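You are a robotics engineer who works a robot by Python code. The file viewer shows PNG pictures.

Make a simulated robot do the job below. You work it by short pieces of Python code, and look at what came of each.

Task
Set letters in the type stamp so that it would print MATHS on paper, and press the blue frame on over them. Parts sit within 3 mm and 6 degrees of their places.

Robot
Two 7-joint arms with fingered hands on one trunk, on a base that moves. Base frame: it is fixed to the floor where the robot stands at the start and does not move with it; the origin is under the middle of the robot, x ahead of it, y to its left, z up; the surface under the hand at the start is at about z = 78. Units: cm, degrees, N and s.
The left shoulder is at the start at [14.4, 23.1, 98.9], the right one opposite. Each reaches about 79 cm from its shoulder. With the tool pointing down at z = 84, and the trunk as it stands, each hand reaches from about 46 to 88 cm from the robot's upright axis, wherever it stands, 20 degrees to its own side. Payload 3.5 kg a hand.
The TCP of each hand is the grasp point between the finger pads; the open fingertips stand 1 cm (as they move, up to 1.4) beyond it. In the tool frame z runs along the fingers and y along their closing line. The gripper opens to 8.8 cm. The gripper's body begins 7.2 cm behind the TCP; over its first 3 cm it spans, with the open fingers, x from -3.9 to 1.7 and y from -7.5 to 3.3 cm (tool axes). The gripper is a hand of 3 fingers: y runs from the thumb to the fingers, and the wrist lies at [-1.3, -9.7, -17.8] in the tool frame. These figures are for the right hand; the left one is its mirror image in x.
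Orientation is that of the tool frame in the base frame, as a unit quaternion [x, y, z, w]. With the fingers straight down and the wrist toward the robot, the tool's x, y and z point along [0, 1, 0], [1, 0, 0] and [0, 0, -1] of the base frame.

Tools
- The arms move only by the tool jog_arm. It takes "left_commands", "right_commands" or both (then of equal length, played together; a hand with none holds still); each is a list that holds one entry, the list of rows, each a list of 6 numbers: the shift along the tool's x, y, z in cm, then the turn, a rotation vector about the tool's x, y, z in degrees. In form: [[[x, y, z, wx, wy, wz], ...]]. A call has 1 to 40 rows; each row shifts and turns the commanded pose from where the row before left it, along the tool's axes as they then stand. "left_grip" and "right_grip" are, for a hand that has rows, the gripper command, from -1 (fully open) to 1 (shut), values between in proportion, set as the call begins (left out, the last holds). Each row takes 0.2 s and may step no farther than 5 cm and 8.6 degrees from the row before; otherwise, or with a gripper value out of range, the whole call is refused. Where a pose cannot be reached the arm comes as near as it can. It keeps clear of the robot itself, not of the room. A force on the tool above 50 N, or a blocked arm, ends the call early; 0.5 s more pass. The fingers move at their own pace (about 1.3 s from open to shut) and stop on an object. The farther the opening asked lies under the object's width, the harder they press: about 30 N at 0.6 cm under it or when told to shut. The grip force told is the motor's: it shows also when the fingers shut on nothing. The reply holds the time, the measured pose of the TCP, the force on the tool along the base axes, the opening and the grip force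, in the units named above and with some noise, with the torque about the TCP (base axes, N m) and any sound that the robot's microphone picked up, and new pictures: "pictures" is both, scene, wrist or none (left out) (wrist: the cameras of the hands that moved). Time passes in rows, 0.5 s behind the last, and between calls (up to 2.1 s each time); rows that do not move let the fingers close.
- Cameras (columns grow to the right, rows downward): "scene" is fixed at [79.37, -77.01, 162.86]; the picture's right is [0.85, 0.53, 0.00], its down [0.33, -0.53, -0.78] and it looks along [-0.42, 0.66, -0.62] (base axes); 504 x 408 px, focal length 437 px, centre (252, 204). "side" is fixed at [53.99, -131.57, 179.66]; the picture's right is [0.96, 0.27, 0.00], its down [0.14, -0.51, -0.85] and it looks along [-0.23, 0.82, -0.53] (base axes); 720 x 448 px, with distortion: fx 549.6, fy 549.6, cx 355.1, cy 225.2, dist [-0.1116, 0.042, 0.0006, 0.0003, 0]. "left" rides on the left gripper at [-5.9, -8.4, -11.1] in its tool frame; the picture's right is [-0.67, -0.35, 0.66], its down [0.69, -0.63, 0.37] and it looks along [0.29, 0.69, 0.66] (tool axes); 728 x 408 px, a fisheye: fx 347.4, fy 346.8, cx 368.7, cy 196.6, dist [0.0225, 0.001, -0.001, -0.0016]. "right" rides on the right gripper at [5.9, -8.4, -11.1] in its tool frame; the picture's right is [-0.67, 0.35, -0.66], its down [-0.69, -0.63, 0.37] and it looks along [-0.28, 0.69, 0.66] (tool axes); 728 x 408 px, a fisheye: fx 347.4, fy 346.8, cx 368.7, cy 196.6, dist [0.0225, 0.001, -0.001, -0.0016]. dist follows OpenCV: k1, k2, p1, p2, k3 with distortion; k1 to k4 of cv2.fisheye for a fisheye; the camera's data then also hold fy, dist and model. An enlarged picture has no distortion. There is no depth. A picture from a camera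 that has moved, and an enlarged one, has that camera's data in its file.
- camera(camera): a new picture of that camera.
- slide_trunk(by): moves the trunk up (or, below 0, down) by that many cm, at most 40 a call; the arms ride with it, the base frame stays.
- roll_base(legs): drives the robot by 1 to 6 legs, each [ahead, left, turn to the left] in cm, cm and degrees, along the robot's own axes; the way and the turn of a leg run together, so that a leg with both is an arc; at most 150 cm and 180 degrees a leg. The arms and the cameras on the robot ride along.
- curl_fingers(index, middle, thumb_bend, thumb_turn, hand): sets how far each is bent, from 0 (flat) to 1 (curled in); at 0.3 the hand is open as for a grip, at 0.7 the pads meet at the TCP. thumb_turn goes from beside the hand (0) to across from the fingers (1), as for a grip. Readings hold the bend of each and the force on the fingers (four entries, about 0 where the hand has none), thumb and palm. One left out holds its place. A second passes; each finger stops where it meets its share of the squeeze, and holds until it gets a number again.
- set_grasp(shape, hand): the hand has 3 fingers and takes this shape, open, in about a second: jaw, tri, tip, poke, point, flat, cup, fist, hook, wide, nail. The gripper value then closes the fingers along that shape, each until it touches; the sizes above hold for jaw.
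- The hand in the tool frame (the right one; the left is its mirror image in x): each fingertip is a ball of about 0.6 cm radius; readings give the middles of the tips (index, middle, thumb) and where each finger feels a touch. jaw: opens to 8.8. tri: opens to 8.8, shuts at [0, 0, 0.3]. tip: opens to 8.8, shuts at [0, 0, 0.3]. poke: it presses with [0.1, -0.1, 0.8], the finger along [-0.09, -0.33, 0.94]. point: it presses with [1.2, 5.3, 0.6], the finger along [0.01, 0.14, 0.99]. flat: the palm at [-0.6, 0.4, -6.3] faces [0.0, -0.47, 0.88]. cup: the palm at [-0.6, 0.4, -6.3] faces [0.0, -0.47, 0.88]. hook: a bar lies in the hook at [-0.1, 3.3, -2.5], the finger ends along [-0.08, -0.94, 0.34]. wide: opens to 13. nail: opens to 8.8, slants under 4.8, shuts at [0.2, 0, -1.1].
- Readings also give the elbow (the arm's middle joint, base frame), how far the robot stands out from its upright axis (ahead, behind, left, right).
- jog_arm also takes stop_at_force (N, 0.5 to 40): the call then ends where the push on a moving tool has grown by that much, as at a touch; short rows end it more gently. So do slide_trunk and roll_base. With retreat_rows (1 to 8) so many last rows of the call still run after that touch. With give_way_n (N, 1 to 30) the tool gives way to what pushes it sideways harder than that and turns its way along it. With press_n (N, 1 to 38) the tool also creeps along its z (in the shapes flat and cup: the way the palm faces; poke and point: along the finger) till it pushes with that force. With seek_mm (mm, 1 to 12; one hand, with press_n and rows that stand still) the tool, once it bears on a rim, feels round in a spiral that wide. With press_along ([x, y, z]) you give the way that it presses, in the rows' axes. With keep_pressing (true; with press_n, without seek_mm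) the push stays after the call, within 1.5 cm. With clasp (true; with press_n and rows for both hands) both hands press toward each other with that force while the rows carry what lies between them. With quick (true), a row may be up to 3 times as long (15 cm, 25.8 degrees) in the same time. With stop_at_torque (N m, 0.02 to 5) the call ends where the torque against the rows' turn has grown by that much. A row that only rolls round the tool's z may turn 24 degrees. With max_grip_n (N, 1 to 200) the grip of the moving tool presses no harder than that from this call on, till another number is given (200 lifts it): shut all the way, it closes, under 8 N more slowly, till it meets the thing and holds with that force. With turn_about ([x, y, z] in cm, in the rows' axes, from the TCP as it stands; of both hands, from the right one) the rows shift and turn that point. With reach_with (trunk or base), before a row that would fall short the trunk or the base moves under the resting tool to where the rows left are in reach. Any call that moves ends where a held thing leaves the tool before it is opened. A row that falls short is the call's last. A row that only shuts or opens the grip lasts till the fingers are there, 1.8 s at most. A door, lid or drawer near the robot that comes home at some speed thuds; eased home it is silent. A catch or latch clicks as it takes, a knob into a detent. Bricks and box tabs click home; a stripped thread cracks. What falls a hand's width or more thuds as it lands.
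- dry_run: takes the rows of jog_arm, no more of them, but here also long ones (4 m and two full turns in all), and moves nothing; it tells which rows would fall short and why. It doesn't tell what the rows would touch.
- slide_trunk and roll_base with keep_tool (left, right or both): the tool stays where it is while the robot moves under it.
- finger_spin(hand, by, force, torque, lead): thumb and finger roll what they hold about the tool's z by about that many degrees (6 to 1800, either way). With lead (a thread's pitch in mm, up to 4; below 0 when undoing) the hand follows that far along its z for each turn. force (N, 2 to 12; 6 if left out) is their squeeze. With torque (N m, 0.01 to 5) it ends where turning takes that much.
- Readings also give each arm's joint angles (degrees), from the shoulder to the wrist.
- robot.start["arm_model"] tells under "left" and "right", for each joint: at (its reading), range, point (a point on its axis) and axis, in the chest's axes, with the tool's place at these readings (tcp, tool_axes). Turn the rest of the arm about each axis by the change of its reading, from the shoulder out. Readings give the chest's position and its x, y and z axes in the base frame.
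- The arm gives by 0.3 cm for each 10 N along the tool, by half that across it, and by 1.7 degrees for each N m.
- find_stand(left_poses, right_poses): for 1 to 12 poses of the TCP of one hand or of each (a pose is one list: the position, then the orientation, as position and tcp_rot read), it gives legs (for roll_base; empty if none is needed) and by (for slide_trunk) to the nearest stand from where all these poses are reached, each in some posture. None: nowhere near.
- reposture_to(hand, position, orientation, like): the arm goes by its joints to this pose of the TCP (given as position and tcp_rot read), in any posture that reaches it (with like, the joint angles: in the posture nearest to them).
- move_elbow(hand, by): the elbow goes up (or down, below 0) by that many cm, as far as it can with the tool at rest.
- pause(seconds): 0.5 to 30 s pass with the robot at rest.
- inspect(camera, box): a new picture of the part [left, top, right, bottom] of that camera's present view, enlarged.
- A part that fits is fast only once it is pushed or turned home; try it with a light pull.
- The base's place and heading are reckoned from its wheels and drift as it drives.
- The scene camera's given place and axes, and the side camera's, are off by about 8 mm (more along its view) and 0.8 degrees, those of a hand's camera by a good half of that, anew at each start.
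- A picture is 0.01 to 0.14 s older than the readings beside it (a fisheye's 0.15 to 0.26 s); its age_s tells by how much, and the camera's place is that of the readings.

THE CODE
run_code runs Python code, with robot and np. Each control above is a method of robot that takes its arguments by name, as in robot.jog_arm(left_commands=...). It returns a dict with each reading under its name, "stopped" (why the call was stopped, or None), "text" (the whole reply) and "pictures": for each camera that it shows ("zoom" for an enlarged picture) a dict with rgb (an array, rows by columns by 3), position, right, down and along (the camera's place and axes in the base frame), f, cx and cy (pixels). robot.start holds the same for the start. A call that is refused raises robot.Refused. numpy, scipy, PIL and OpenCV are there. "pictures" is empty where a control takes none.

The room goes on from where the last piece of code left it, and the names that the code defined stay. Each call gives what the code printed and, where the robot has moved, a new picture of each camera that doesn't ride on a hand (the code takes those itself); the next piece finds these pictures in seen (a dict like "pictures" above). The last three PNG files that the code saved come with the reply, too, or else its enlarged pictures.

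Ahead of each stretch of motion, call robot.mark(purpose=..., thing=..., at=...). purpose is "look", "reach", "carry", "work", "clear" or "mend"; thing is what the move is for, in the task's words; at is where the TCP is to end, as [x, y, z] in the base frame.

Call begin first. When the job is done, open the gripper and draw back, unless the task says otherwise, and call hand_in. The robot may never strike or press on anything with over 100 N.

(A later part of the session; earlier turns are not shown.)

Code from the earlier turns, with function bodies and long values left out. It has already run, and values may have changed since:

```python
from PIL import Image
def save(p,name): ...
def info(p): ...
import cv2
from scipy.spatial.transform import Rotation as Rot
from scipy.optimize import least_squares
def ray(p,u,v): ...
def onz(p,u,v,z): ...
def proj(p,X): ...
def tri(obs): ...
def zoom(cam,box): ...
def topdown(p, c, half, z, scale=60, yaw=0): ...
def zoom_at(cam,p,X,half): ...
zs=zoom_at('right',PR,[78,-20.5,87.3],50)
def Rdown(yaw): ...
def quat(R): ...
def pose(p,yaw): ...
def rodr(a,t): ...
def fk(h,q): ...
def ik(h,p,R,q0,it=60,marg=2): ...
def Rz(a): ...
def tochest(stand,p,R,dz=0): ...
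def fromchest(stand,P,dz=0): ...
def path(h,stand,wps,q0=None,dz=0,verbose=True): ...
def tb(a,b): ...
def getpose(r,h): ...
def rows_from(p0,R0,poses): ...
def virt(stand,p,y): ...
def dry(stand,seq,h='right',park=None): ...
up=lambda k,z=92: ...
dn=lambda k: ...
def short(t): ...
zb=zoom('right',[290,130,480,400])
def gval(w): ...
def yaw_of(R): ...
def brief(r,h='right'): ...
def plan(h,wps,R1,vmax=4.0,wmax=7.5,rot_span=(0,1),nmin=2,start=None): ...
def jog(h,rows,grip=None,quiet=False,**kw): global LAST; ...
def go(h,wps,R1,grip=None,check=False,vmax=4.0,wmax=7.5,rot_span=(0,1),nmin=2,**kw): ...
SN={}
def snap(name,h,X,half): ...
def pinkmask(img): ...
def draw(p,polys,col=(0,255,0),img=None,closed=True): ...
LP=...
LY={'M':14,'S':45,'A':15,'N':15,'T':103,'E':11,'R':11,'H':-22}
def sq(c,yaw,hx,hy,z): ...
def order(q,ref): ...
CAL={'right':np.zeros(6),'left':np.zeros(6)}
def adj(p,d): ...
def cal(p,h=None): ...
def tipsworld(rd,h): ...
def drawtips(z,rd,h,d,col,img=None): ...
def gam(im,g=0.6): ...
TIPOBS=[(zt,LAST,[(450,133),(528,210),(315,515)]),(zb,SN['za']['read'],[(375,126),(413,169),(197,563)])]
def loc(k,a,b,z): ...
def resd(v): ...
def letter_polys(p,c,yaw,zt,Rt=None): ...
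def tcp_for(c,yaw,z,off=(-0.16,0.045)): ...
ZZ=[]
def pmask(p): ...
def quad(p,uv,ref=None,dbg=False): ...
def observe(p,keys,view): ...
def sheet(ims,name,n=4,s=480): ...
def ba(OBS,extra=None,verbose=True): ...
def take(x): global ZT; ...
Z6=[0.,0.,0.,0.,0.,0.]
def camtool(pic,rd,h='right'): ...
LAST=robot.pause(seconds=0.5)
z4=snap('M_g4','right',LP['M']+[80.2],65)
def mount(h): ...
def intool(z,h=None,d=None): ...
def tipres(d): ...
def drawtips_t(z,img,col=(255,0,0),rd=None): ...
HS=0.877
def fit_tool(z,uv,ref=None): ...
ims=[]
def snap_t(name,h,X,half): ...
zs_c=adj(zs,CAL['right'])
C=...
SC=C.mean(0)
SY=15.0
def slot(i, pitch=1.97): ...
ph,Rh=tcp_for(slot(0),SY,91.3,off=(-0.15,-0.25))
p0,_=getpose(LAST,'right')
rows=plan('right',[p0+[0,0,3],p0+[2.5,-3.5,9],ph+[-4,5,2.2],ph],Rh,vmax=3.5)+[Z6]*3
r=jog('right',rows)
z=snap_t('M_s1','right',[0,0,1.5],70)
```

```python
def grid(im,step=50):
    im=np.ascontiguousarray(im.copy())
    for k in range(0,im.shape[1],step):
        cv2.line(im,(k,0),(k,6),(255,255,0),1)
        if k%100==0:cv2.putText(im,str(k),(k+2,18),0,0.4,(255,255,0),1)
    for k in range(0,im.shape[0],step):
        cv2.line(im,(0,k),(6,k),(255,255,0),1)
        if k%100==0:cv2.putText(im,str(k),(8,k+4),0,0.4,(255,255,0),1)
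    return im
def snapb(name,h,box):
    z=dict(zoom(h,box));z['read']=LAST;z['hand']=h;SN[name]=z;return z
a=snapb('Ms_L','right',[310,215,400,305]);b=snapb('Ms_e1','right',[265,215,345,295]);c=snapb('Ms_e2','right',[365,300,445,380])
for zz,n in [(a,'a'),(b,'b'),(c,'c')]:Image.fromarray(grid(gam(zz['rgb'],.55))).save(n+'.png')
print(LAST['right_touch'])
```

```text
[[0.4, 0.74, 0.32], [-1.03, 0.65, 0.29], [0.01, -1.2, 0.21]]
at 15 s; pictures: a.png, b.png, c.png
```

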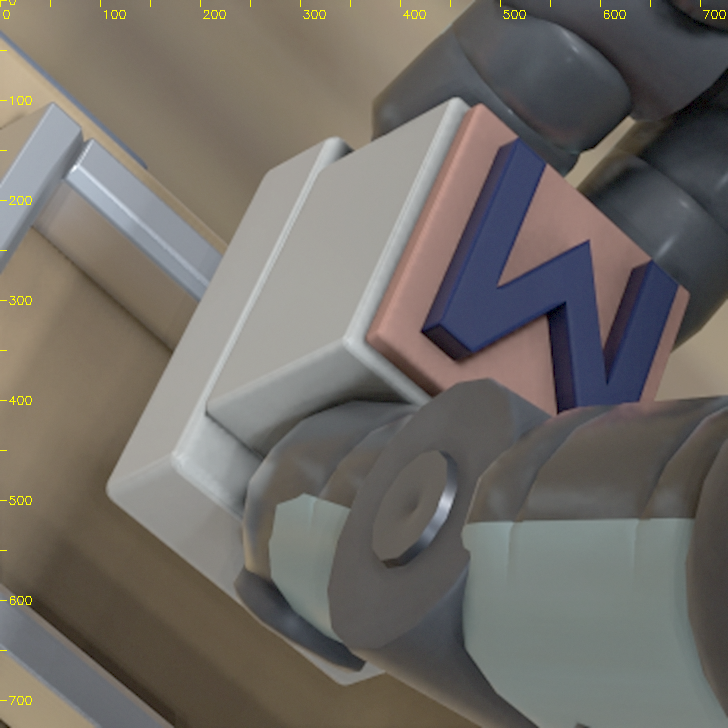

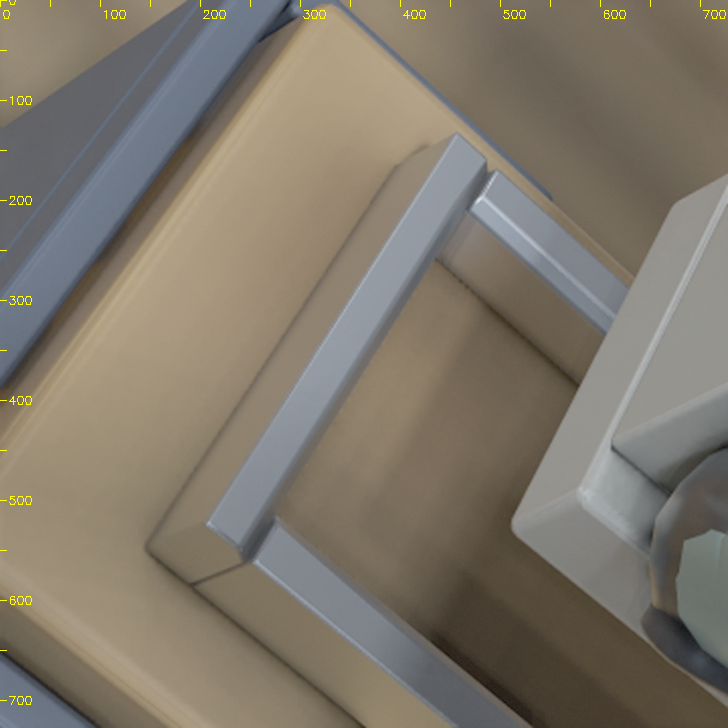

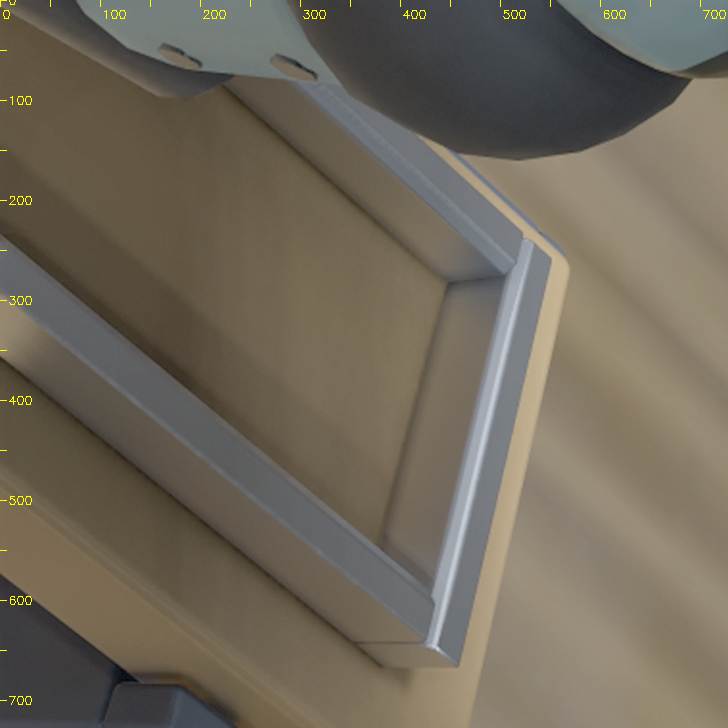

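```python
# letter local frame (as the tool): X across (index side +), Y along closing line (fingers +), Z down from pad top
def LPTS(name,dim):
    hb,hw,hf,d1,d2,d3,hp=dim
    sx=1 if name[1]=='l' else -1; sy=1 if name[2]=='f' else -1
    t=name[0]
    return {'p':[sx*hp,sy*hp,0],'t':[sx*hw,sy*hb,d1],'j':[sx*hw,sy*hb,d2],'f':[sx*hw,sy*hf,d2],'b':[sx*hw,sy*hf,d3]}[t]
def lpose(v): return v[:3],Rot.from_rotvec(np.radians(v[3:6])).as_matrix()
CL={'Ms_L':dict(plf=(481,102),prf=(690,294),pln=(376,337),tlf=(453,96),tln=(344,342),jln=(207,410),fln=(172,460),flf=(333,137),bln=(106,489),blf=(268,174),brn=(343,685)),
    'M_c':dict(plf=(398,209),prf=(541,353),pln=(309,377),tlf=(376,202),tln=(283,381),jln=(178,420),fln=(149,460),flf=(281,225),bln=(102,481),blf=(237,246))}
def resL(v,full=False):
    dim=v[:7];dal=v[7];out=[[(dim[1]-0.95)/0.02,dal/0.25]]
    d=CAL['right']+dal*np.array([-.028,.191,.977,0,0,0])
    for i,n in enumerate(CL):
        t,R=lpose(v[8+6*i:14+6*i]);q=intool(SN[n],d=d)
        out.append((proj(q,np.array([LPTS(k,dim) for k in CL[n]])@R.T+t)-np.array(list(CL[n].values()))).ravel()/3)
        T=(np.array(SN[n]['read']['right_touch'])-t)@R
        out.append([(T[0,1]-dim[0])/.07,(T[2,1]+dim[0])/.07])
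    return np.concatenate(out)
s=least_squares(resL,np.r_[.95,.95,1.3,.1,1.5,2.2,.86,0,[-.1,-.25,-.4,0,0,0]*2]);sd=np.sqrt(np.diag(np.linalg.inv(s.jac.T@s.jac)))
print('dim',s.x[:7].round(3).tolist(),'dal',s.x[7],sd[7]);print(s.x[8:14],sd[8:14]);print(s.x[14:],sd[14:]);print(s.fun)
SL=s.x
def SPTS(name,sd):
    Lo,Wo,t,h,c=sd;Li=Lo-t;Wi=Wo-t
    sb=1 if name[1]=='l' else -1; sa=1 if name[2]=='f' else -1
    return {'o':[sa*Wo,sb*Lo,0],'b':[sa*Wo,sb*Lo,-h],'s':[sa*Wo,sb*Li,0],'u':[sa*Wo,sb*Li,-h],'i':[sa*Wi,sb*Li,-h],'c':[sa*Wi,sb*Li,-c],'e':[sa*Wo,sb*(Li+c),0],'g':[sa*(Wi+c),sb*Li,0]}[name[0]]
SN['zs']=dict(zs,hand='right',read=robot.start);SN['zb']=dict(zb,hand='right',read=SN['za']['read'])
CS={'Ms_e1':dict(oln=(208,523),olf=(457,132),bln=(145,548),uln=(192,586),sln=(254,558),slf=(496,171),eln=(240,548),elf=(487,160),clf=(470,211),glf=(481,195)),
    'Ms_e2':dict(orn=(459,665),orf=(551,259),irf=(447,283),srn=(427,642),urn=(355,643),brn=(384,667),crf=(505,274)),
    'zs':dict(oln=(157,281),olf=(211,167),orf=(613,441),orn=(579,556),bln=(141,299)),
    'zb':dict(oln=(122,451),olf=(154,393))}
SV={'Ms_e1':'Ms','Ms_e2':'Ms','zs':'zs','zb':'zb'};VS2={'zs':[.4,.4,.3,.3,.3,.3],'zb':[.25,.25,.25,.25,.25,.25]}
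def fitS(d):
    views=sorted(set(SV.values()))
    def res(v):
        out=[];R=Rz(v[3]);V=v[9:].reshape(-1,6)
        for w,e in zip(views,V):out.append(e/VS2.get(w,[.08,.08,.08,.12,.12,.12]))
        for n in CS:
            q=adj(SN[n],d+V[views.index(SV[n])])
            out.append((proj(q,np.array([SPTS(k,v[4:9]) for k in CS[n]])@R.T+v[:3])-np.array(list(CS[n].values()))).ravel()/2.5)
        return np.concatenate(out)
    s=least_squares(res,np.r_[SC,15.5,5.3,1.7,.35,.8,.15,np.zeros(6*len(views))]);sd=np.sqrt(np.diag(np.linalg.inv(s.jac.T@s.jac)))
    print('stamp',s.x[:4],sd[:4],'dims',s.x[4:9].round(3).tolist(),sd[4:9]);print(dict(zip(views,s.x[9:].reshape(-1,6))));print(s.fun[6*len(views):])
    return s.x
XS=fitS(CAL['right']+SL[7]*np.array([-.028,.191,.977,0,0,0]))
```

```text
dim [0.91, 0.949, 1.253, 0.172, 1.48, 2.155, 0.874] dal -0.18988885340247863 0.19829911235467296
[-0.12 -0.16 -0.45  2.27 -2.14 -1.07] [0.03 0.04 0.06 0.54 0.47 0.3 ]
[-0.13 -0.24 -0.43  0.61  0.01  0.61] [0.03 0.04 0.06 0.67 0.63 0.43]
[-0.06 -0.76  0.13  0.04 -0.37 -0.57  0.51 -0.54  0.54  1.29  0.13 -0.15 -2.8   0.17  0.8  -0.2   0.54 -0.38 -0.31  0.7   0.18 -0.48  0.63  0.24  0.48 -1.37
 -1.01 -0.78 -0.05  0.48 -0.08  0.14 -0.25  0.56  0.36 -0.18 -1.36  1.11  1.71 -0.37  1.42 -0.54 -0.04 -0.87 -0.65  0.34  1.09 -0.56]
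stamp [ 78.04 -20.37  87.12  15.63] [0.18 0.12 0.22 0.14] dims [5.351, 1.704, 0.375, 0.772, 0.103] [0.06 0.02 0.01 0.02 0.01]
{'Ms': array([-0.01,  0.01,  0.  ,  0.06,  0.  ,  0.03]), 'zb': array([ 0.05,  0.03, -0.01, -0.03,  0.05, -0.  ]), 'zs': array([-0.  , -0.23, -0.03,  0.05, -0.03,  0.11])}
[-0.11  0.11  0.93  0.37  0.97  0.15 -0.11 -0.69 -0.41  0.98  0.62 -1.29  0.25  0.92  0.04 -0.7  -1.83 -0.28 -0.29  0.21 -0.41  0.61  0.48  0.26 -0.12  0.11
  0.15 -0.24 -0.58 -0.92 -0.08 -0.72  0.5   1.03  0.31 -0.1   0.19 -0.07 -0.2   0.41  0.12 -0.13 -0.42 -0.16 -0.64 -0.09  0.78  0.16]
at 15 s; pictures: none, as the robot has not moved
```

```python
CAL['right']=CAL['right']+SL[7]*np.array([-.028,.191,.977,0,0,0])
LD=SL[:7].copy();SD=XS[4:9].copy();SC=XS[:3].copy();SY=XS[3]
def tool_from_cam(z,h=None):
    m=mount(h or z['hand']);Cm=np.array([m['right'],m['down'],m['along']]).T
    U,_,V=np.linalg.svd(np.array([z['right'],z['down'],z['along']],float).T);Cw=U@V
    R=Cw@Cm.T;return np.array(z['position'])-R@m['position'],R
def seg(P,a,b,t0=0.1,t1=0.9,n=12):
    a=np.array(P(a),float);b=np.array(P(b),float);t=np.linspace(t0,t1,n)[:,None]
    d=(b-a)/np.linalg.norm(b-a);return [(x,d) for x in a+(b-a)*t]
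def letter_edges(held=True):
    P=lambda k:LPTS(k,LD);E=[]
    for a,b,t0,t1,n in [('bln','blf',.05,.95,14),('fln','bln',.15,.85,5),('tln','jln',.15,.9,8),('tlf','jlf',.1,.8,8),('flf','blf',.15,.85,5),('bln','brn',.05,.45 if held else .9,8),('plf','prf',.05,.95,12),('prf','prn',.05,.45 if held else .9,8),('jln','jrn',.03,.17 if held else .9,3)]:
        E+=seg(P,a,b,t0,t1,n)
    Q=lambda k:np.array(LPTS(k,LD))+[0,0,LD[3]*.6]
    E+=seg(Q,'pln','plf',.1,.9,10)+seg(Q,'pln','prn',.05,.3 if held else .9,4)
    return np.array([e[0] for e in E]),np.array([e[1] for e in E])
def stamp_edges():
    P=lambda k:SPTS(k,SD);E=[]
    for a,b,n in [('oln','orn',40),('bln','brn',40),('gln','grn',30),('olf','orf',20),('ilf','irf',25),('oln','olf',16),('bln','blf',12),('eln','elf',12),('orn','orf',16),('irn','irf',10),('crn','crf',8)]:
        E+=seg(P,a,b,0.03,.97,n)
    return np.array([e[0] for e in E]),np.array([e[1] for e in E])
def gradimg(z,sig=1.5):
    L=np.log(np.asarray(z['rgb']).astype(np.float32)+12);L=cv2.GaussianBlur(L,(0,0),sig)
    return cv2.Sobel(L,cv2.CV_32F,1,0,ksize=3)/8,cv2.Sobel(L,cv2.CV_32F,0,1,ksize=3)/8
def samp(G,uv,n):
    sh=uv.shape[:-1];u=(uv[...,0]-.5).astype(np.float32).reshape(sh[0],-1);v=(uv[...,1]-.5).astype(np.float32).reshape(sh[0],-1)
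    gx=cv2.remap(G[0],u,v,cv2.INTER_LINEAR);gy=cv2.remap(G[1],u,v,cv2.INTER_LINEAR)
    g=np.linalg.norm(gx*n[:,0,None,None]+gy*n[:,1,None,None],axis=-1);t=np.linalg.norm(gx*n[:,1,None,None]-gy*n[:,0,None,None],axis=-1)
    return np.maximum(g-t,0).reshape(sh)
def edgefit(views,f,v0,sig,coarse=0.25,shiftfun=None):
    # views: list of cameras (with rgb); f(v)->(pts,dirs) in the cameras' frame
    Gs=[gradimg(q) for q in views];v=np.array(v0,float)
    def pn(q,v):
        X,D=f(v);uv=proj(q,X);d=proj(q,X+.05*D)-uv;d/=np.linalg.norm(d,axis=1)[:,None]
        return uv,np.stack([-d[:,1],d[:,0]],1),q['f']/((X-q['position'])@q['along'])
    if coarse:
        g=np.arange(-coarse,coarse+1e-6,0.012);S=np.stack(np.meshgrid(g,g),-1).reshape(-1,2);sc=0
        for q,G in zip(views,Gs):
            uv,n,k=pn(q,v);sc=sc+np.sqrt(np.minimum(samp(G,uv[:,None]+S[None]*k[:,None,None],n),.12)).sum(0)
        b=S[np.argmax(sc)];dx=b[0]*views[0]['right']+b[1]*views[0]['down']
        v=shiftfun(v,dx) if shiftfun else np.r_[v[:3]+dx,v[3:]]
    vp=v.copy()
    for rad in (0.08,0.05,0.035):
        T=[]
        for q,G in zip(views,Gs):
            uv,n,k=pn(q,v);o=np.linspace(-rad,rad,33)
            s=samp(G,uv[:,None]+n[:,None]*(o[None]*k[:,None])[...,None],n)*(1-.4*(o/rad)**2);j=s.argmax(1);w=np.clip(s.max(1)/.04,0,1)*(j>0)*(j<32)
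            T.append((uv+n*(o[j]*k)[:,None],n,k,w))
        def res(x): return np.concatenate([((proj(q,f(x)[0])-t)*n).sum(1)/k*w/0.02 for q,(t,n,k,w) in zip(views,T)]+[(x-vp)/sig])
        s=least_squares(res,v,loss='cauchy');v=s.x
    return v,int(sum((t[3]>.5).sum() for t in T)),float(np.median(abs(s.fun[abs(s.fun)>0]))*.02)
def dots(z,q,X,im=None,col=(0,255,0)):
    im=np.ascontiguousarray(gam(z['rgb'],.55)) if im is None else im
    for u,v in proj(q,X):
        if abs(u)<5000 and abs(v)<5000:cv2.circle(im,(int((u-.5)*16),int((v-.5)*16)),24,col,-1,cv2.LINE_AA,4)
    return im
LE=letter_edges();SE=stamp_edges()
def fL(v,E=None):
    E=E or LE;t,R=lpose(v);return E[0]@R.T+t,E[1]@R.T
def fS(v): R=Rz(v[3]);return SE[0]@R.T+v[:3],SE[1]@R.T
def fit_held(z,v0):
    q=intool(z);v,n,e=edgefit([q],fL,v0,[.1,.1,.1,4,4,4]);print('held',v,n,round(e,3));return v
def fit_stamp(zl,v0=None):
    qs=[cal(z) for z in zl];v,n,e=edgefit(qs,fS,np.r_[SC,SY] if v0 is None else v0,[.3,.3,.02,1],coarse=.3,shiftfun=lambda v,dx:np.r_[v[:3]+dx-(qs[0]['position']-v[:3])*dx[2]/(qs[0]['position'][2]-v[2]),v[3]])
    print('stamp',v,n,round(e,3));return v
vh=fit_held(a,SL[8:14]);vs=fit_stamp([b,c,SN['M_s1']])
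sheet([dots(a,intool(a),fL(vh)[0]),dots(b,cal(b),fS(vs)[0]),dots(c,cal(c),fS(vs)[0])],'a.png',3,640)
print(tool_from_cam(a)[0])
```

```text
held [-0.07 -0.22 -0.51  2.15 -2.45 -1.42] 80 0.007
stamp [ 78.   -20.36  87.16  15.66] 267 0.007
[ 76.62 -16.69  91.37]
at 15 s; pictures: a.png
```

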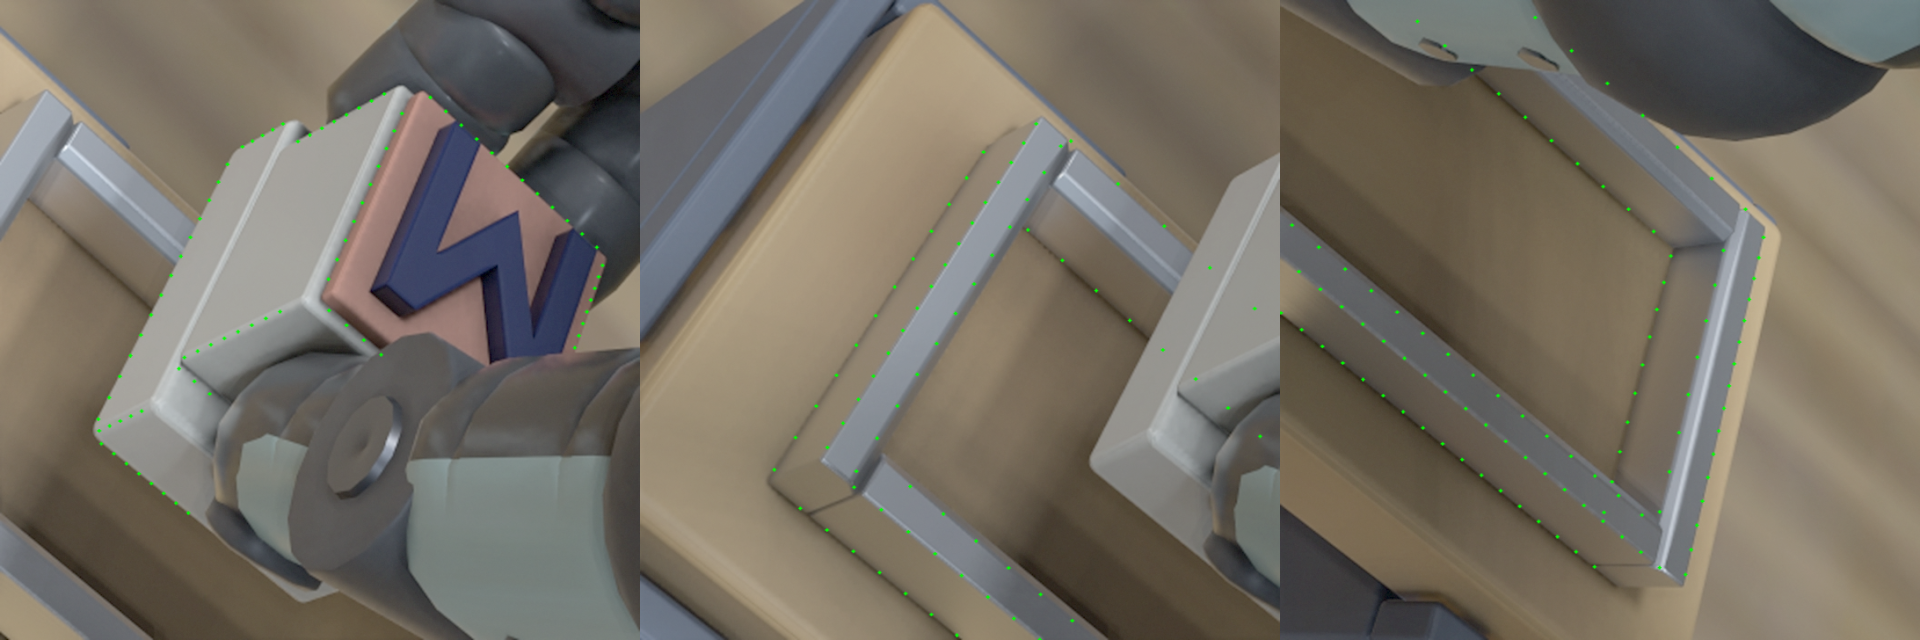

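```python
SC=vs[:3].copy();SY=vs[3]
def rel(z,vh,vs):
    # letter's foot centre in the stamp's frame (a, b, height over wall top) and its turn
    p,R=tool_from_cam(z);t,Rl=lpose(vh);foot=p+R@(t+Rl@[0,0,LD[5]])
    return Rz(vs[3]).T@(foot-vs[:3]),np.degrees(Rot.from_matrix(Rdown(vs[3]).T@R@Rl).as_rotvec())
def aim(z,vh,vs,a_,b_,h_):
    t,Rl=lpose(vh);R1=Rdown(vs[3])@Rl.T
    return vs[:3]+Rz(vs[3])@[a_,b_,h_]-R1@(t+Rl@[0,0,LD[5]]),R1
vh=(vh+SL[8:14])/2
print(rel(a,vh,vs))
p1,R1=aim(a,vh,vs,0,3.92,0.3)
rows=plan('right',[p1],R1,vmax=1.2,start=tool_from_cam(a))+[Z6]*3;print(np.sum(rows,0))
r=jog('right',rows)
def look_stamp(name,vh,box2=None):
    a=snapb(name+'L','right',[310,215,400,305])
    full=robot.camera(camera='right')['pictures']['right'];fc=cal(full,'right')
    zl=[]
    for i,bb in enumerate((4.3,0,-4.3)):
        u,v=proj(fc,SC+Rz(SY)@[-.5,bb,-.3])[0];u=np.clip(u,48,680);v=np.clip(v,48,360)
        zl.append(snapb(name+'e%d'%i,'right',[u-48,v-48,u+48,v+48]))
    vh=fit_held(a,vh);vs=fit_stamp(zl)
    sheet([dots(a,intool(a),fL(vh)[0])]+[dots(z,cal(z),fS(vs)[0]) for z in zl],'a.png',2,640)
    print('rel',*rel(a,vh,vs),'tool',tool_from_cam(a)[0])
    return a,vh,vs
a,vh,vs=look_stamp('M2',vh)
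```

```text
(array([-0.61,  3.73,  2.53]), array([ 2.29, -2.08, -0.67]))
[ 0.11  0.53  2.22 -2.28  2.1   0.66]
t 16.1 stop None | right p [ 77.02 -16.6   89.08] yaw 14.22 zaxis [0.024, 0.047, -0.999] F [-0.2, 0.4, -0.1] T [0.0, 0.01, 0.0] w 1.31 g 12.4
   tips [[0.45, 0.9, 0.34], [-0.87, 1.07, 0.36], [0.0, -1.63, 0.21]] ff [8.1, 2.3, 0.1, 0.0, 10.4, 0.0] q [99.1, 97.8, -67.4, 114.1, -122.9, 72.9, -149.0]
held [-0.05 -0.24 -0.48  1.84 -1.74 -3.32] 74 0.003
stamp [ 78.09 -20.37  87.07  15.64] 238 0.006
rel [-0.18  3.92  0.33] [-0.14  0.55 -1.92] tool [ 77.09 -16.54  89.08]
at 16 s; pictures: scene, side, a.png
```

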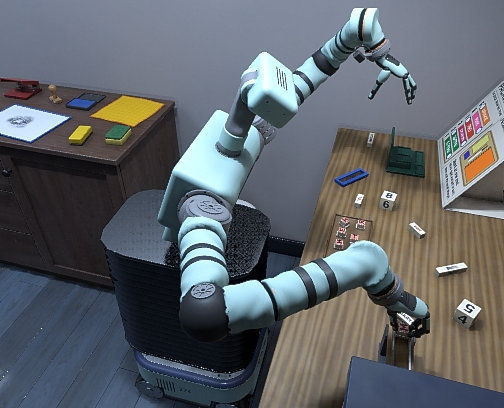

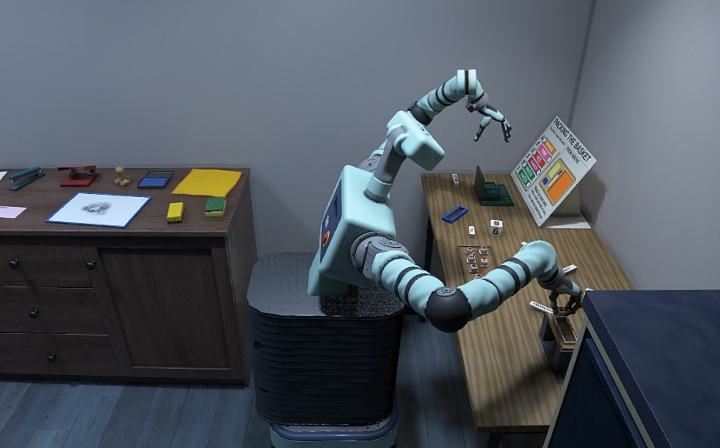

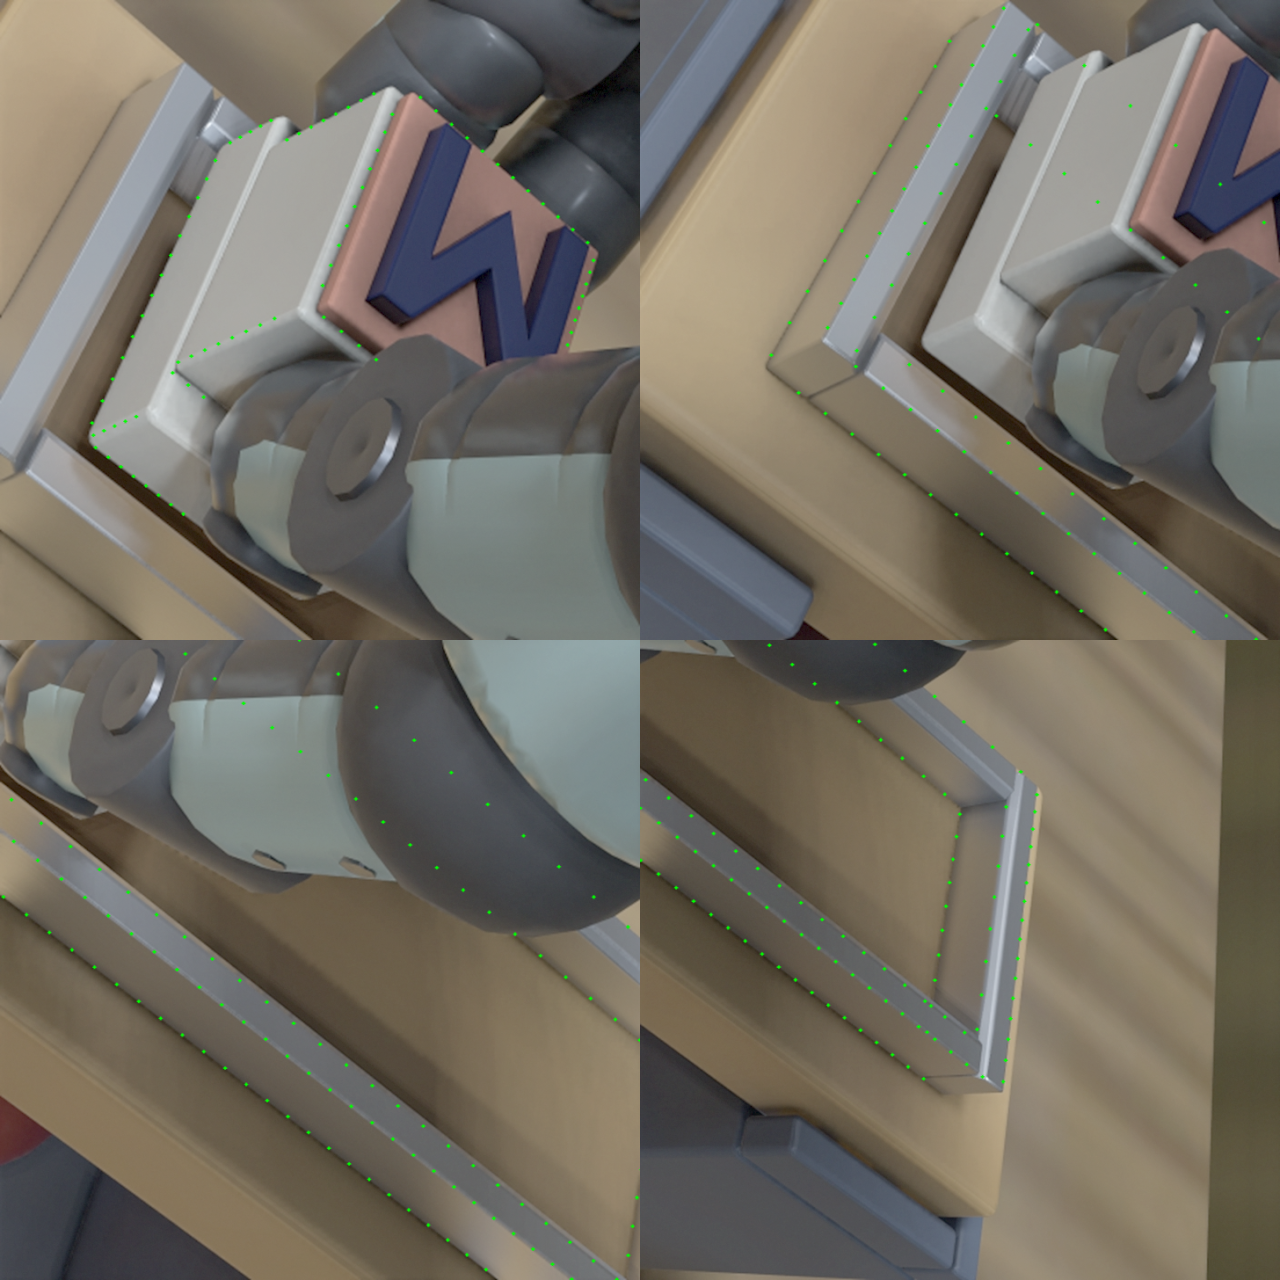

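```python
def insert(a,vh,vs,a_,b_,h0,extra=0.12,f=4,h='right'):
    p1,R1=aim(a,vh,vs,a_,b_,h0)
    poses=[(p1,R1)]+[(p1-[0,0,d],R1) for d in np.linspace(0,h0+SD[3]+extra,6)[1:]]
    rows=rows_from(*tool_from_cam(a),poses)+[Z6]*2;print(np.sum(rows,0))
    return jog(h,rows,stop_at_force=f)
r=insert(a,vh,vs,0,3.95,0.25)
print(r.get('right_mean force'),r.get('right_touch'))
a,vh,vs=look_stamp('M3',vh)
```

```text
[ 0.    0.15  1.23  0.05 -0.61  1.9 ]
t 18.0 stop stopped in row 7 (right hand): the force on the tool changed by as much as was asked; the commanded pose now lies on the row's line, as far along as the tool got | right p [ 77.24 -16.33  88.08] yaw 12.18 zaxis [0.03, 0.04, -0.999] F [1.0, -0.8, 0.0] T [0.01, 0.05, -0.05] w 1.31 g 12.0
   tips [[0.5, 1.04, 0.38], [-0.87, 1.07, 0.36], [-0.09, -1.57, 0.16]] ff [8.6, 2.6, 0.1, 0.1, 11.4, 0.0] q [98.3, 96.8, -67.9, 115.0, -126.3, 73.7, -145.4]
None [[0.51, 0.59, 0.25], [-0.91, 0.68, 0.32], [0.01, -1.29, 0.29]]
held [-0.05 -0.23 -0.45  1.91 -0.81 -4.42] 64 0.005
stamp [ 77.96 -20.33  86.97  15.89] 236 0.007
rel [-0.01  4.07 -0.74] [-0.18  0.93 -0.9 ] tool [ 77.07 -16.33  87.95]
at 18 s; pictures: scene, side, a.png
```

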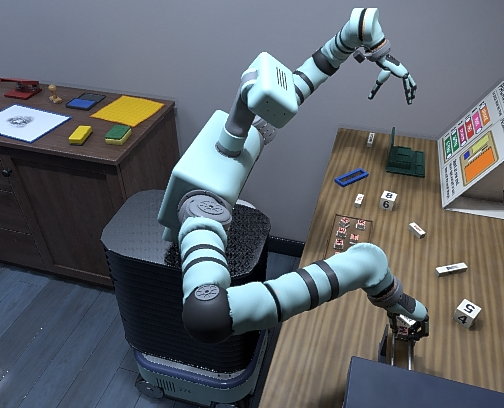

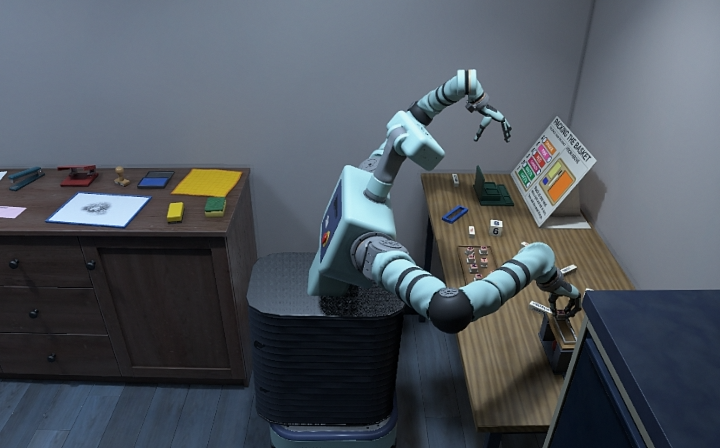

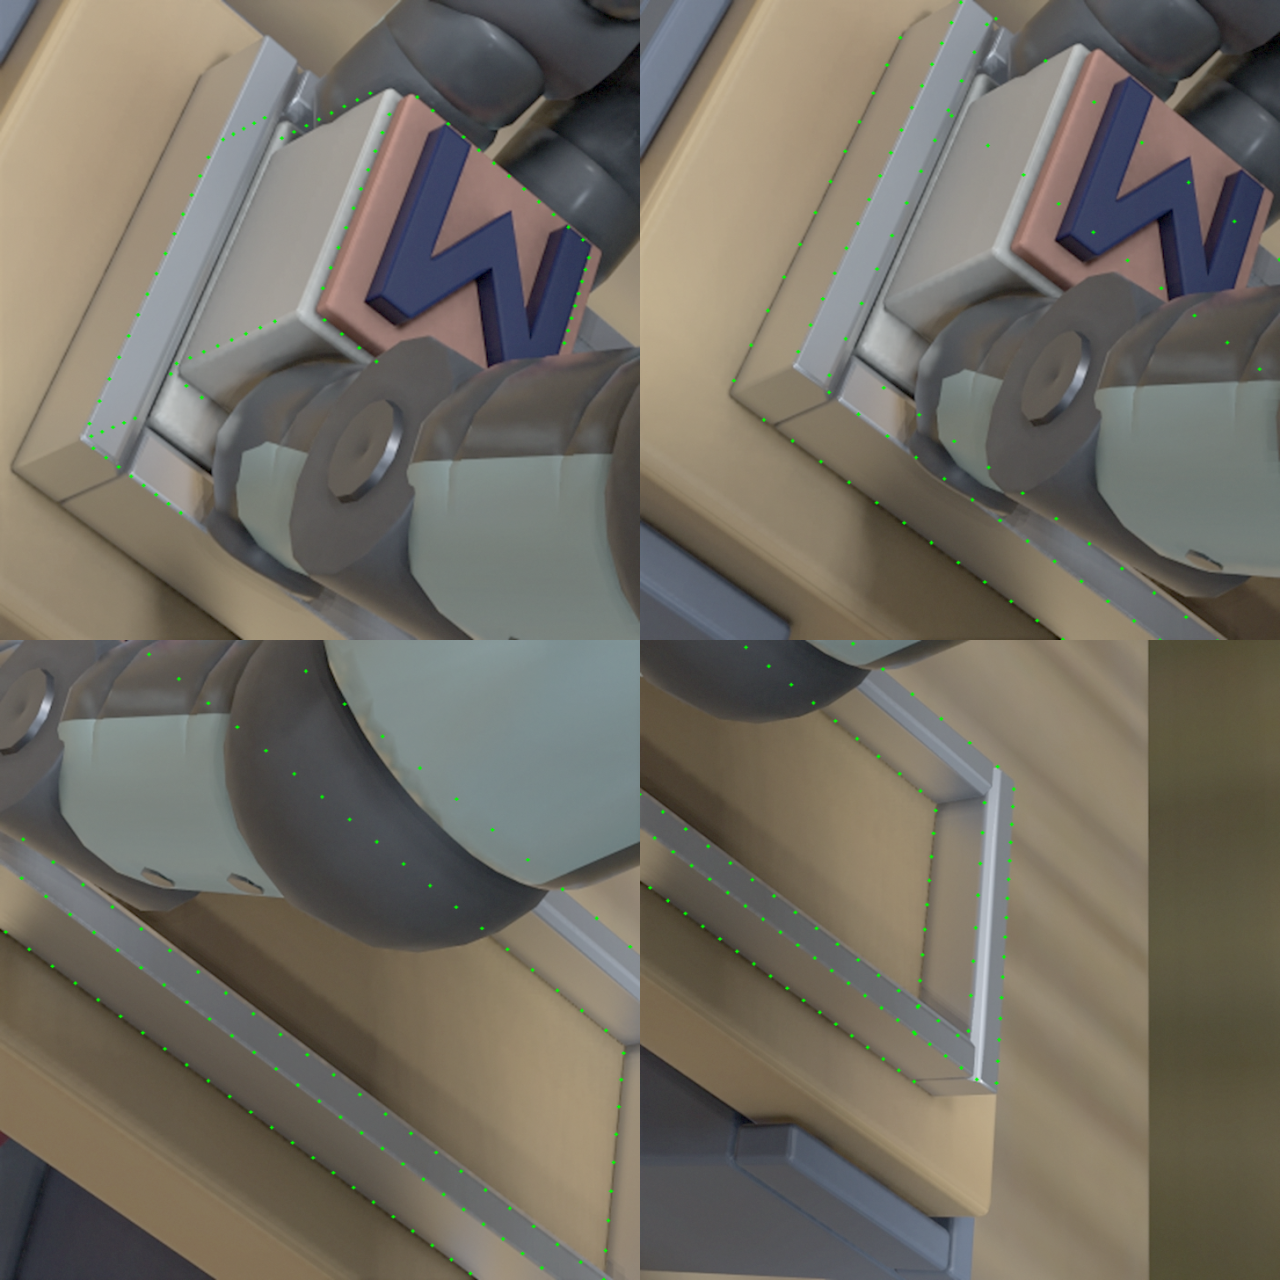

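```python
ZT=80.68
for k in LP: LP[k]=[LP[k][0]-0.08,LP[k][1]+0.03]
def release_and_go(k,yaw,via=None,zh=82.5):
    p0,R0=getpose(LAST,'right')
    robot.mark(purpose='clear',thing='set letter',at=[float(p0[0]),float(p0[1]),float(p0[2]+3)])
    jog('right',[Z6],grip=gval(3.8),quiet=True)
    ph,Rh=tcp_for(LP[k],yaw,zh,off=(-0.17,-0.1))
    robot.mark(purpose='reach',thing='letter '+k,at=[float(ph[0]),float(ph[1]),80.35])
    p0,R0=getpose(LAST,'right');d=(ph-p0)*[1,1,0];u=d/np.linalg.norm(d)
    wps=[p0+[0,0,2.2],p0+u*4+[0,0,4.6],np.r_[(ph-u*6)[:2],90.0],ph+[0,0,2.5]-u*0.6,ph]
    rows=plan('right',wps,Rh,vmax=3.8,rot_span=(0.08,0.92))+[Z6]*3
    t=robot.dry_run(right_commands=[rows])['text']
    if not t.startswith('every'): raise Exception(t)
    return jog('right',rows)
LE0=letter_edges(False)
def look_letter(k,yaw,name=None):
    full=robot.camera(camera='right')['pictures']['right'];full=dict(full,hand='right')
    p,R=tool_from_cam(full);X=R.T@(np.array(LP[k]+[ZT])-p)
    z=snap_t(name or k+'_h','right',X+[0,0,0.9],52);q=intool(z)
    Rl=R.T@Rdown(yaw);v0=np.r_[X,np.degrees(Rot.from_matrix(Rl).as_rotvec())]
    v,n,e=edgefit([q],lambda v:fL(v,LE0),v0,[.3,.3,.03,.3,.3,3],coarse=.45,shiftfun=lambda v,dx:np.r_[v[:3]+dx-(q['position']-v[:3])*dx[2]/(q['position'][2]-v[2]),v[3:]])
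    print('pred',v0,'fit',v,n,round(e,3),'world',p+R@v[:3],yaw_of(R@lpose(v)[1]))
    Image.fromarray(dots(z,q,fL(v,LE0)[0])).save('a.png')
    return z,v
r=release_and_go('A',LY['A'])
zA,vA=look_letter('A',LY['A'])
save(zoom('scene',[375,315,425,365]),'b.png')
```

```text
t 23.5 stop None | right p [55.58  4.35 82.38] yaw 15.94 zaxis [-0.0, 0.003, -1.0] F [-0.6, -0.2, 0.2] T [-0.01, 0.01, 0.02] w 3.76 g 0.1
   tips [[0.55, 2.48, 0.46], [-0.92, 2.5, 0.25], [0.01, -2.65, 0.26]] ff [0.1, 0.0, 0.1, 0.0, 0.0, 0.0] q [115.5, 54.6, -80.6, 140.1, -156.0, 115.1, -105.3]
pred [-0.09  0.03  1.7   0.   -0.06 -0.17] fit [-0.11 -0.05  1.51 -0.11  0.07 -0.28] 77 0.007 world [55.45  4.01 80.87] 16.253987048228236
at 24 s; pictures: scene, side, a.png, b.png
```

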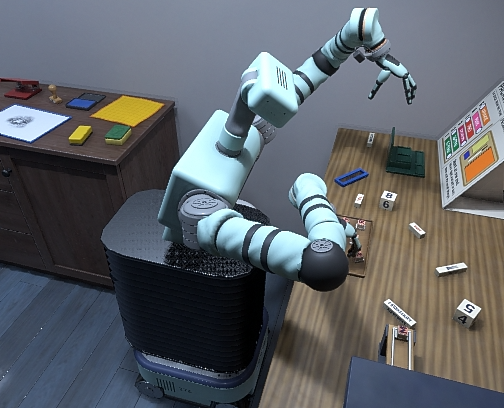

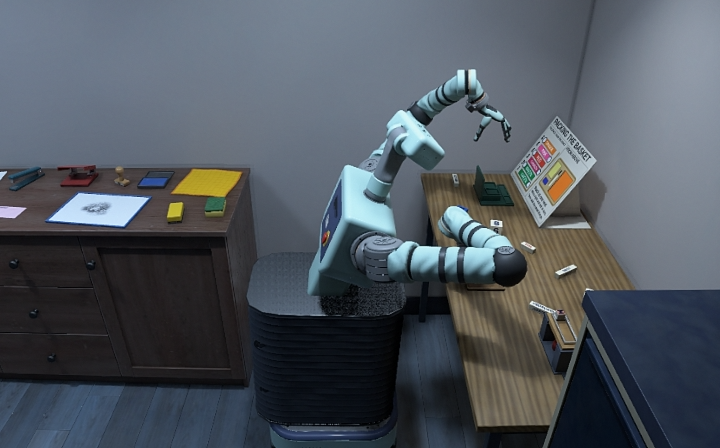

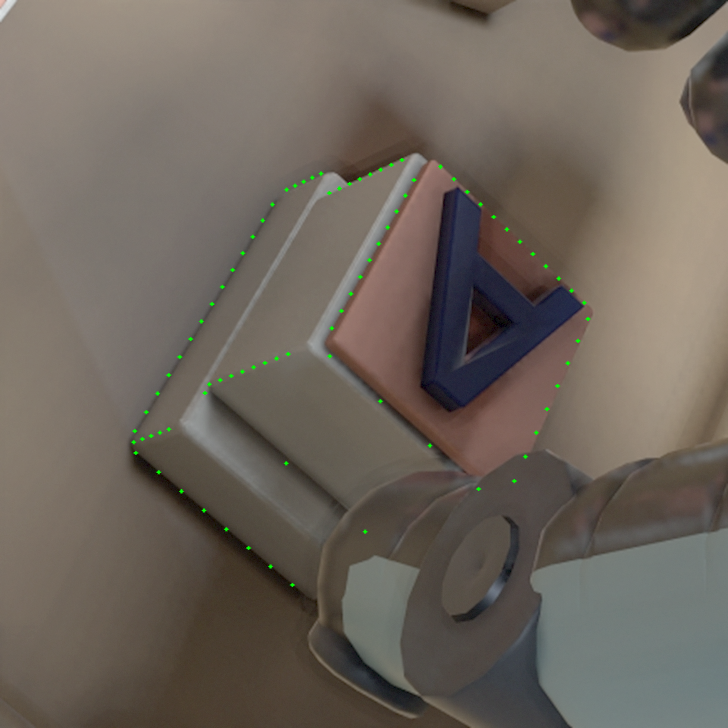

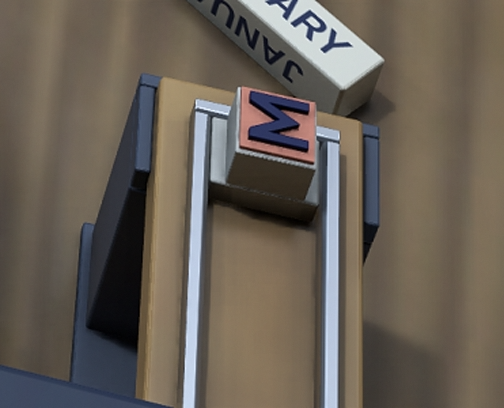

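```python
def grasp(k,z,v,goal=(-0.17,-0.12,-0.37),wz=0.6):
    q=intool(z);p,R=tool_from_cam(z);zp=(R.T@(np.array(LP[k]+[ZT])-p))[2]
    zz=wz*zp+(1-wz)*v[2];X=q['position']+(v[:3]-q['position'])*(zz-q['position'][2])/(v[2]-q['position'][2])
    yaw=yaw_of(R@lpose(v)[1]);R1=Rdown(yaw);p1=p+R@X-R1@np.array(goal)
    robot.mark(purpose='reach',thing='letter '+k,at=[float(c) for c in p1])
    rows=plan('right',[p1+[0,0,.8],p1],R1,vmax=1.0,start=(p,R))+[Z6];print(np.sum(rows,0))
    jog('right',rows,quiet=True)
    r=jog('right',[Z6],grip=1.0,max_grip_n=8.5);print(r.get('right_touch'))
    a=snapb(k+'_c','right',[310,215,400,305]);vh=fit_held(a,np.r_[goal,0,0,0])
    Image.fromarray(dots(a,intool(a),fL(vh)[0])).save('a.png')
    return vh
vh=grasp('A',zA,vA)
```

```text
[-0.    0.15  2.    0.   -0.06 -0.28]
t 25.9 stop None | right p [55.61  4.3  80.41] yaw 16.42 zaxis [-0.0, 0.003, -1.0] F [0.3, 0.5, 1.6] T [0.01, -0.01, 0.02] w 1.24 g 8.5
   tips [[0.45, 0.91, 0.37], [-0.92, 1.11, 0.3], [-0.09, -1.76, 0.34]] ff [6.8, 1.4, 0.0, 0.0, 8.4, 0.1] q [115.5, 54.2, -85.3, 140.1, -157.5, 111.2, -101.9]
[[0.53, 0.57, 0.41], [-0.91, 0.66, 0.28], [-0.03, -1.31, 0.3]]
held [ 0.03 -0.45 -0.31 -0.09 -0.47 -0.22] 80 0.003
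at 26 s; pictures: scene, side, a.png
```

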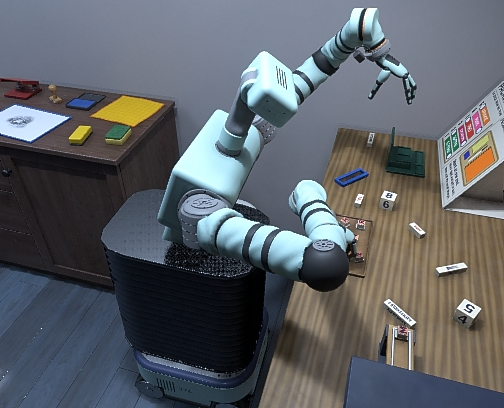

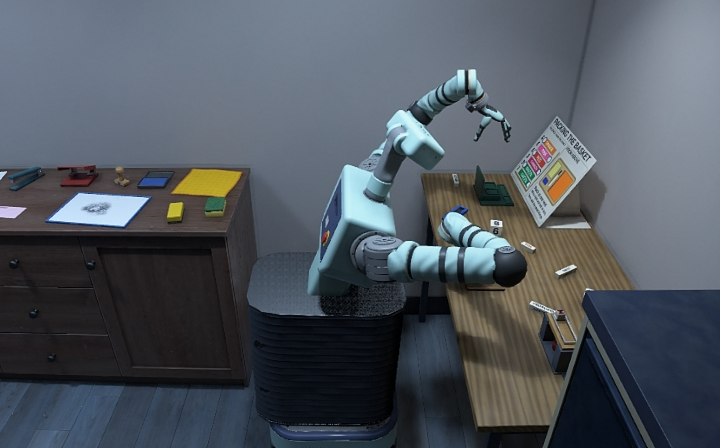

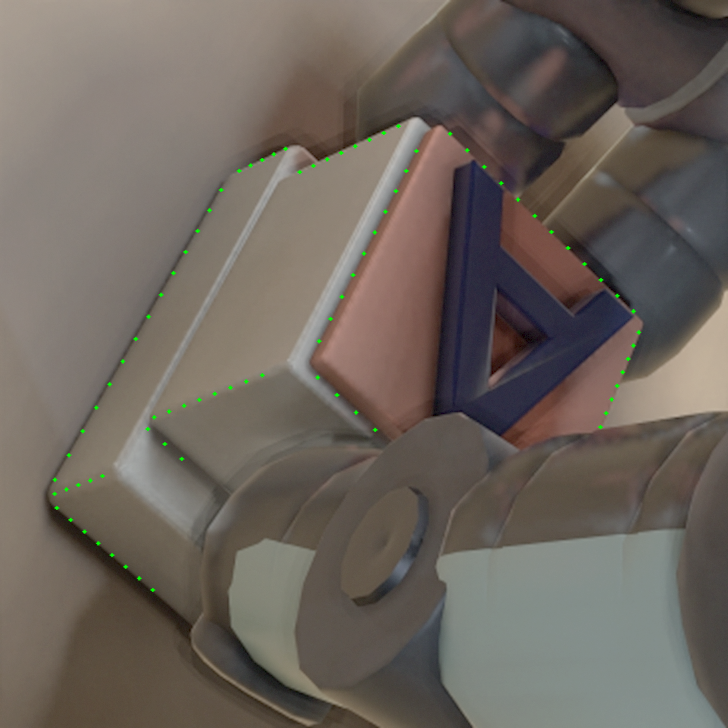

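```python
SC=np.array([78.02,-20.35,87.06]);SY=15.7;ZT=80.63
def carry(k,vh,b_,h_,final_b=None):
    p1,R1=aim(None,vh,np.r_[SC,SY],0,b_,h_)
    pf,_=aim(None,vh,np.r_[SC,SY],0,final_b if final_b is not None else b_,-SD[3])
    robot.mark(purpose='carry',thing='letter '+k,at=[float(c) for c in pf])
    p0,R0=getpose(LAST,'right');d=(p1-p0)*[1,1,0];u=d/np.linalg.norm(d)
    wps=[p0+[0,0,3.2],p0+u*4+[0,0,9.0],np.r_[(p1-u*7)[:2],93.3],np.r_[(p1-u*.7)[:2],92.6],np.r_[p1[:2],(91.4+max(p1[2],91.2))/2+.2],p1]
    if p1[2]>91: wps=wps[:3]+[np.r_[(p1-u*1.5)[:2],92.8],p1]
    rows=plan('right',wps,R1,vmax=3.6,rot_span=(0.1,0.85))+[Z6]*3
    t=robot.dry_run(right_commands=[rows])['text']
    if not t.startswith('every'): raise Exception(t)
    print(len(rows),np.linalg.norm(np.array(rows)[:,:3],axis=1))
    return jog('right',rows)
r=carry('A',vh,1.5,0.6,2.03)
a,vh,vs=look_stamp('A1',vh)
```

```text
19 [1.18 1.69 2.16 2.6  2.96 3.27 3.47 3.57 3.57 3.47 3.27 2.98 2.61 2.13 1.65 1.18 0.   0.   0.  ]
t 30.5 stop None | right p [ 78.18 -18.75  89.6 ] yaw 15.69 zaxis [0.0, 0.01, -1.0] F [1.1, -0.6, 0.3] T [-0.01, 0.02, -0.02] w 1.18 g 8.3
   tips [[0.45, 0.91, 0.37], [-0.92, 1.11, 0.3], [0.14, -1.63, 0.2]] ff [7.1, 2.4, 0.0, 0.1, 9.5, 0.1] q [104.2, 98.9, -73.4, 109.8, -118.3, 72.4, -157.0]
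held [ 0.08 -0.31 -0.35  2.51 -4.06 -3.32] 83 0.004
stamp [ 78.02 -20.3   87.03  15.79] 221 0.005
rel [0.09 1.35 0.72] [ 2.34 -3.54 -3.22] tool [ 78.1  -18.81  89.55]
at 31 s; pictures: scene, side, a.png
```

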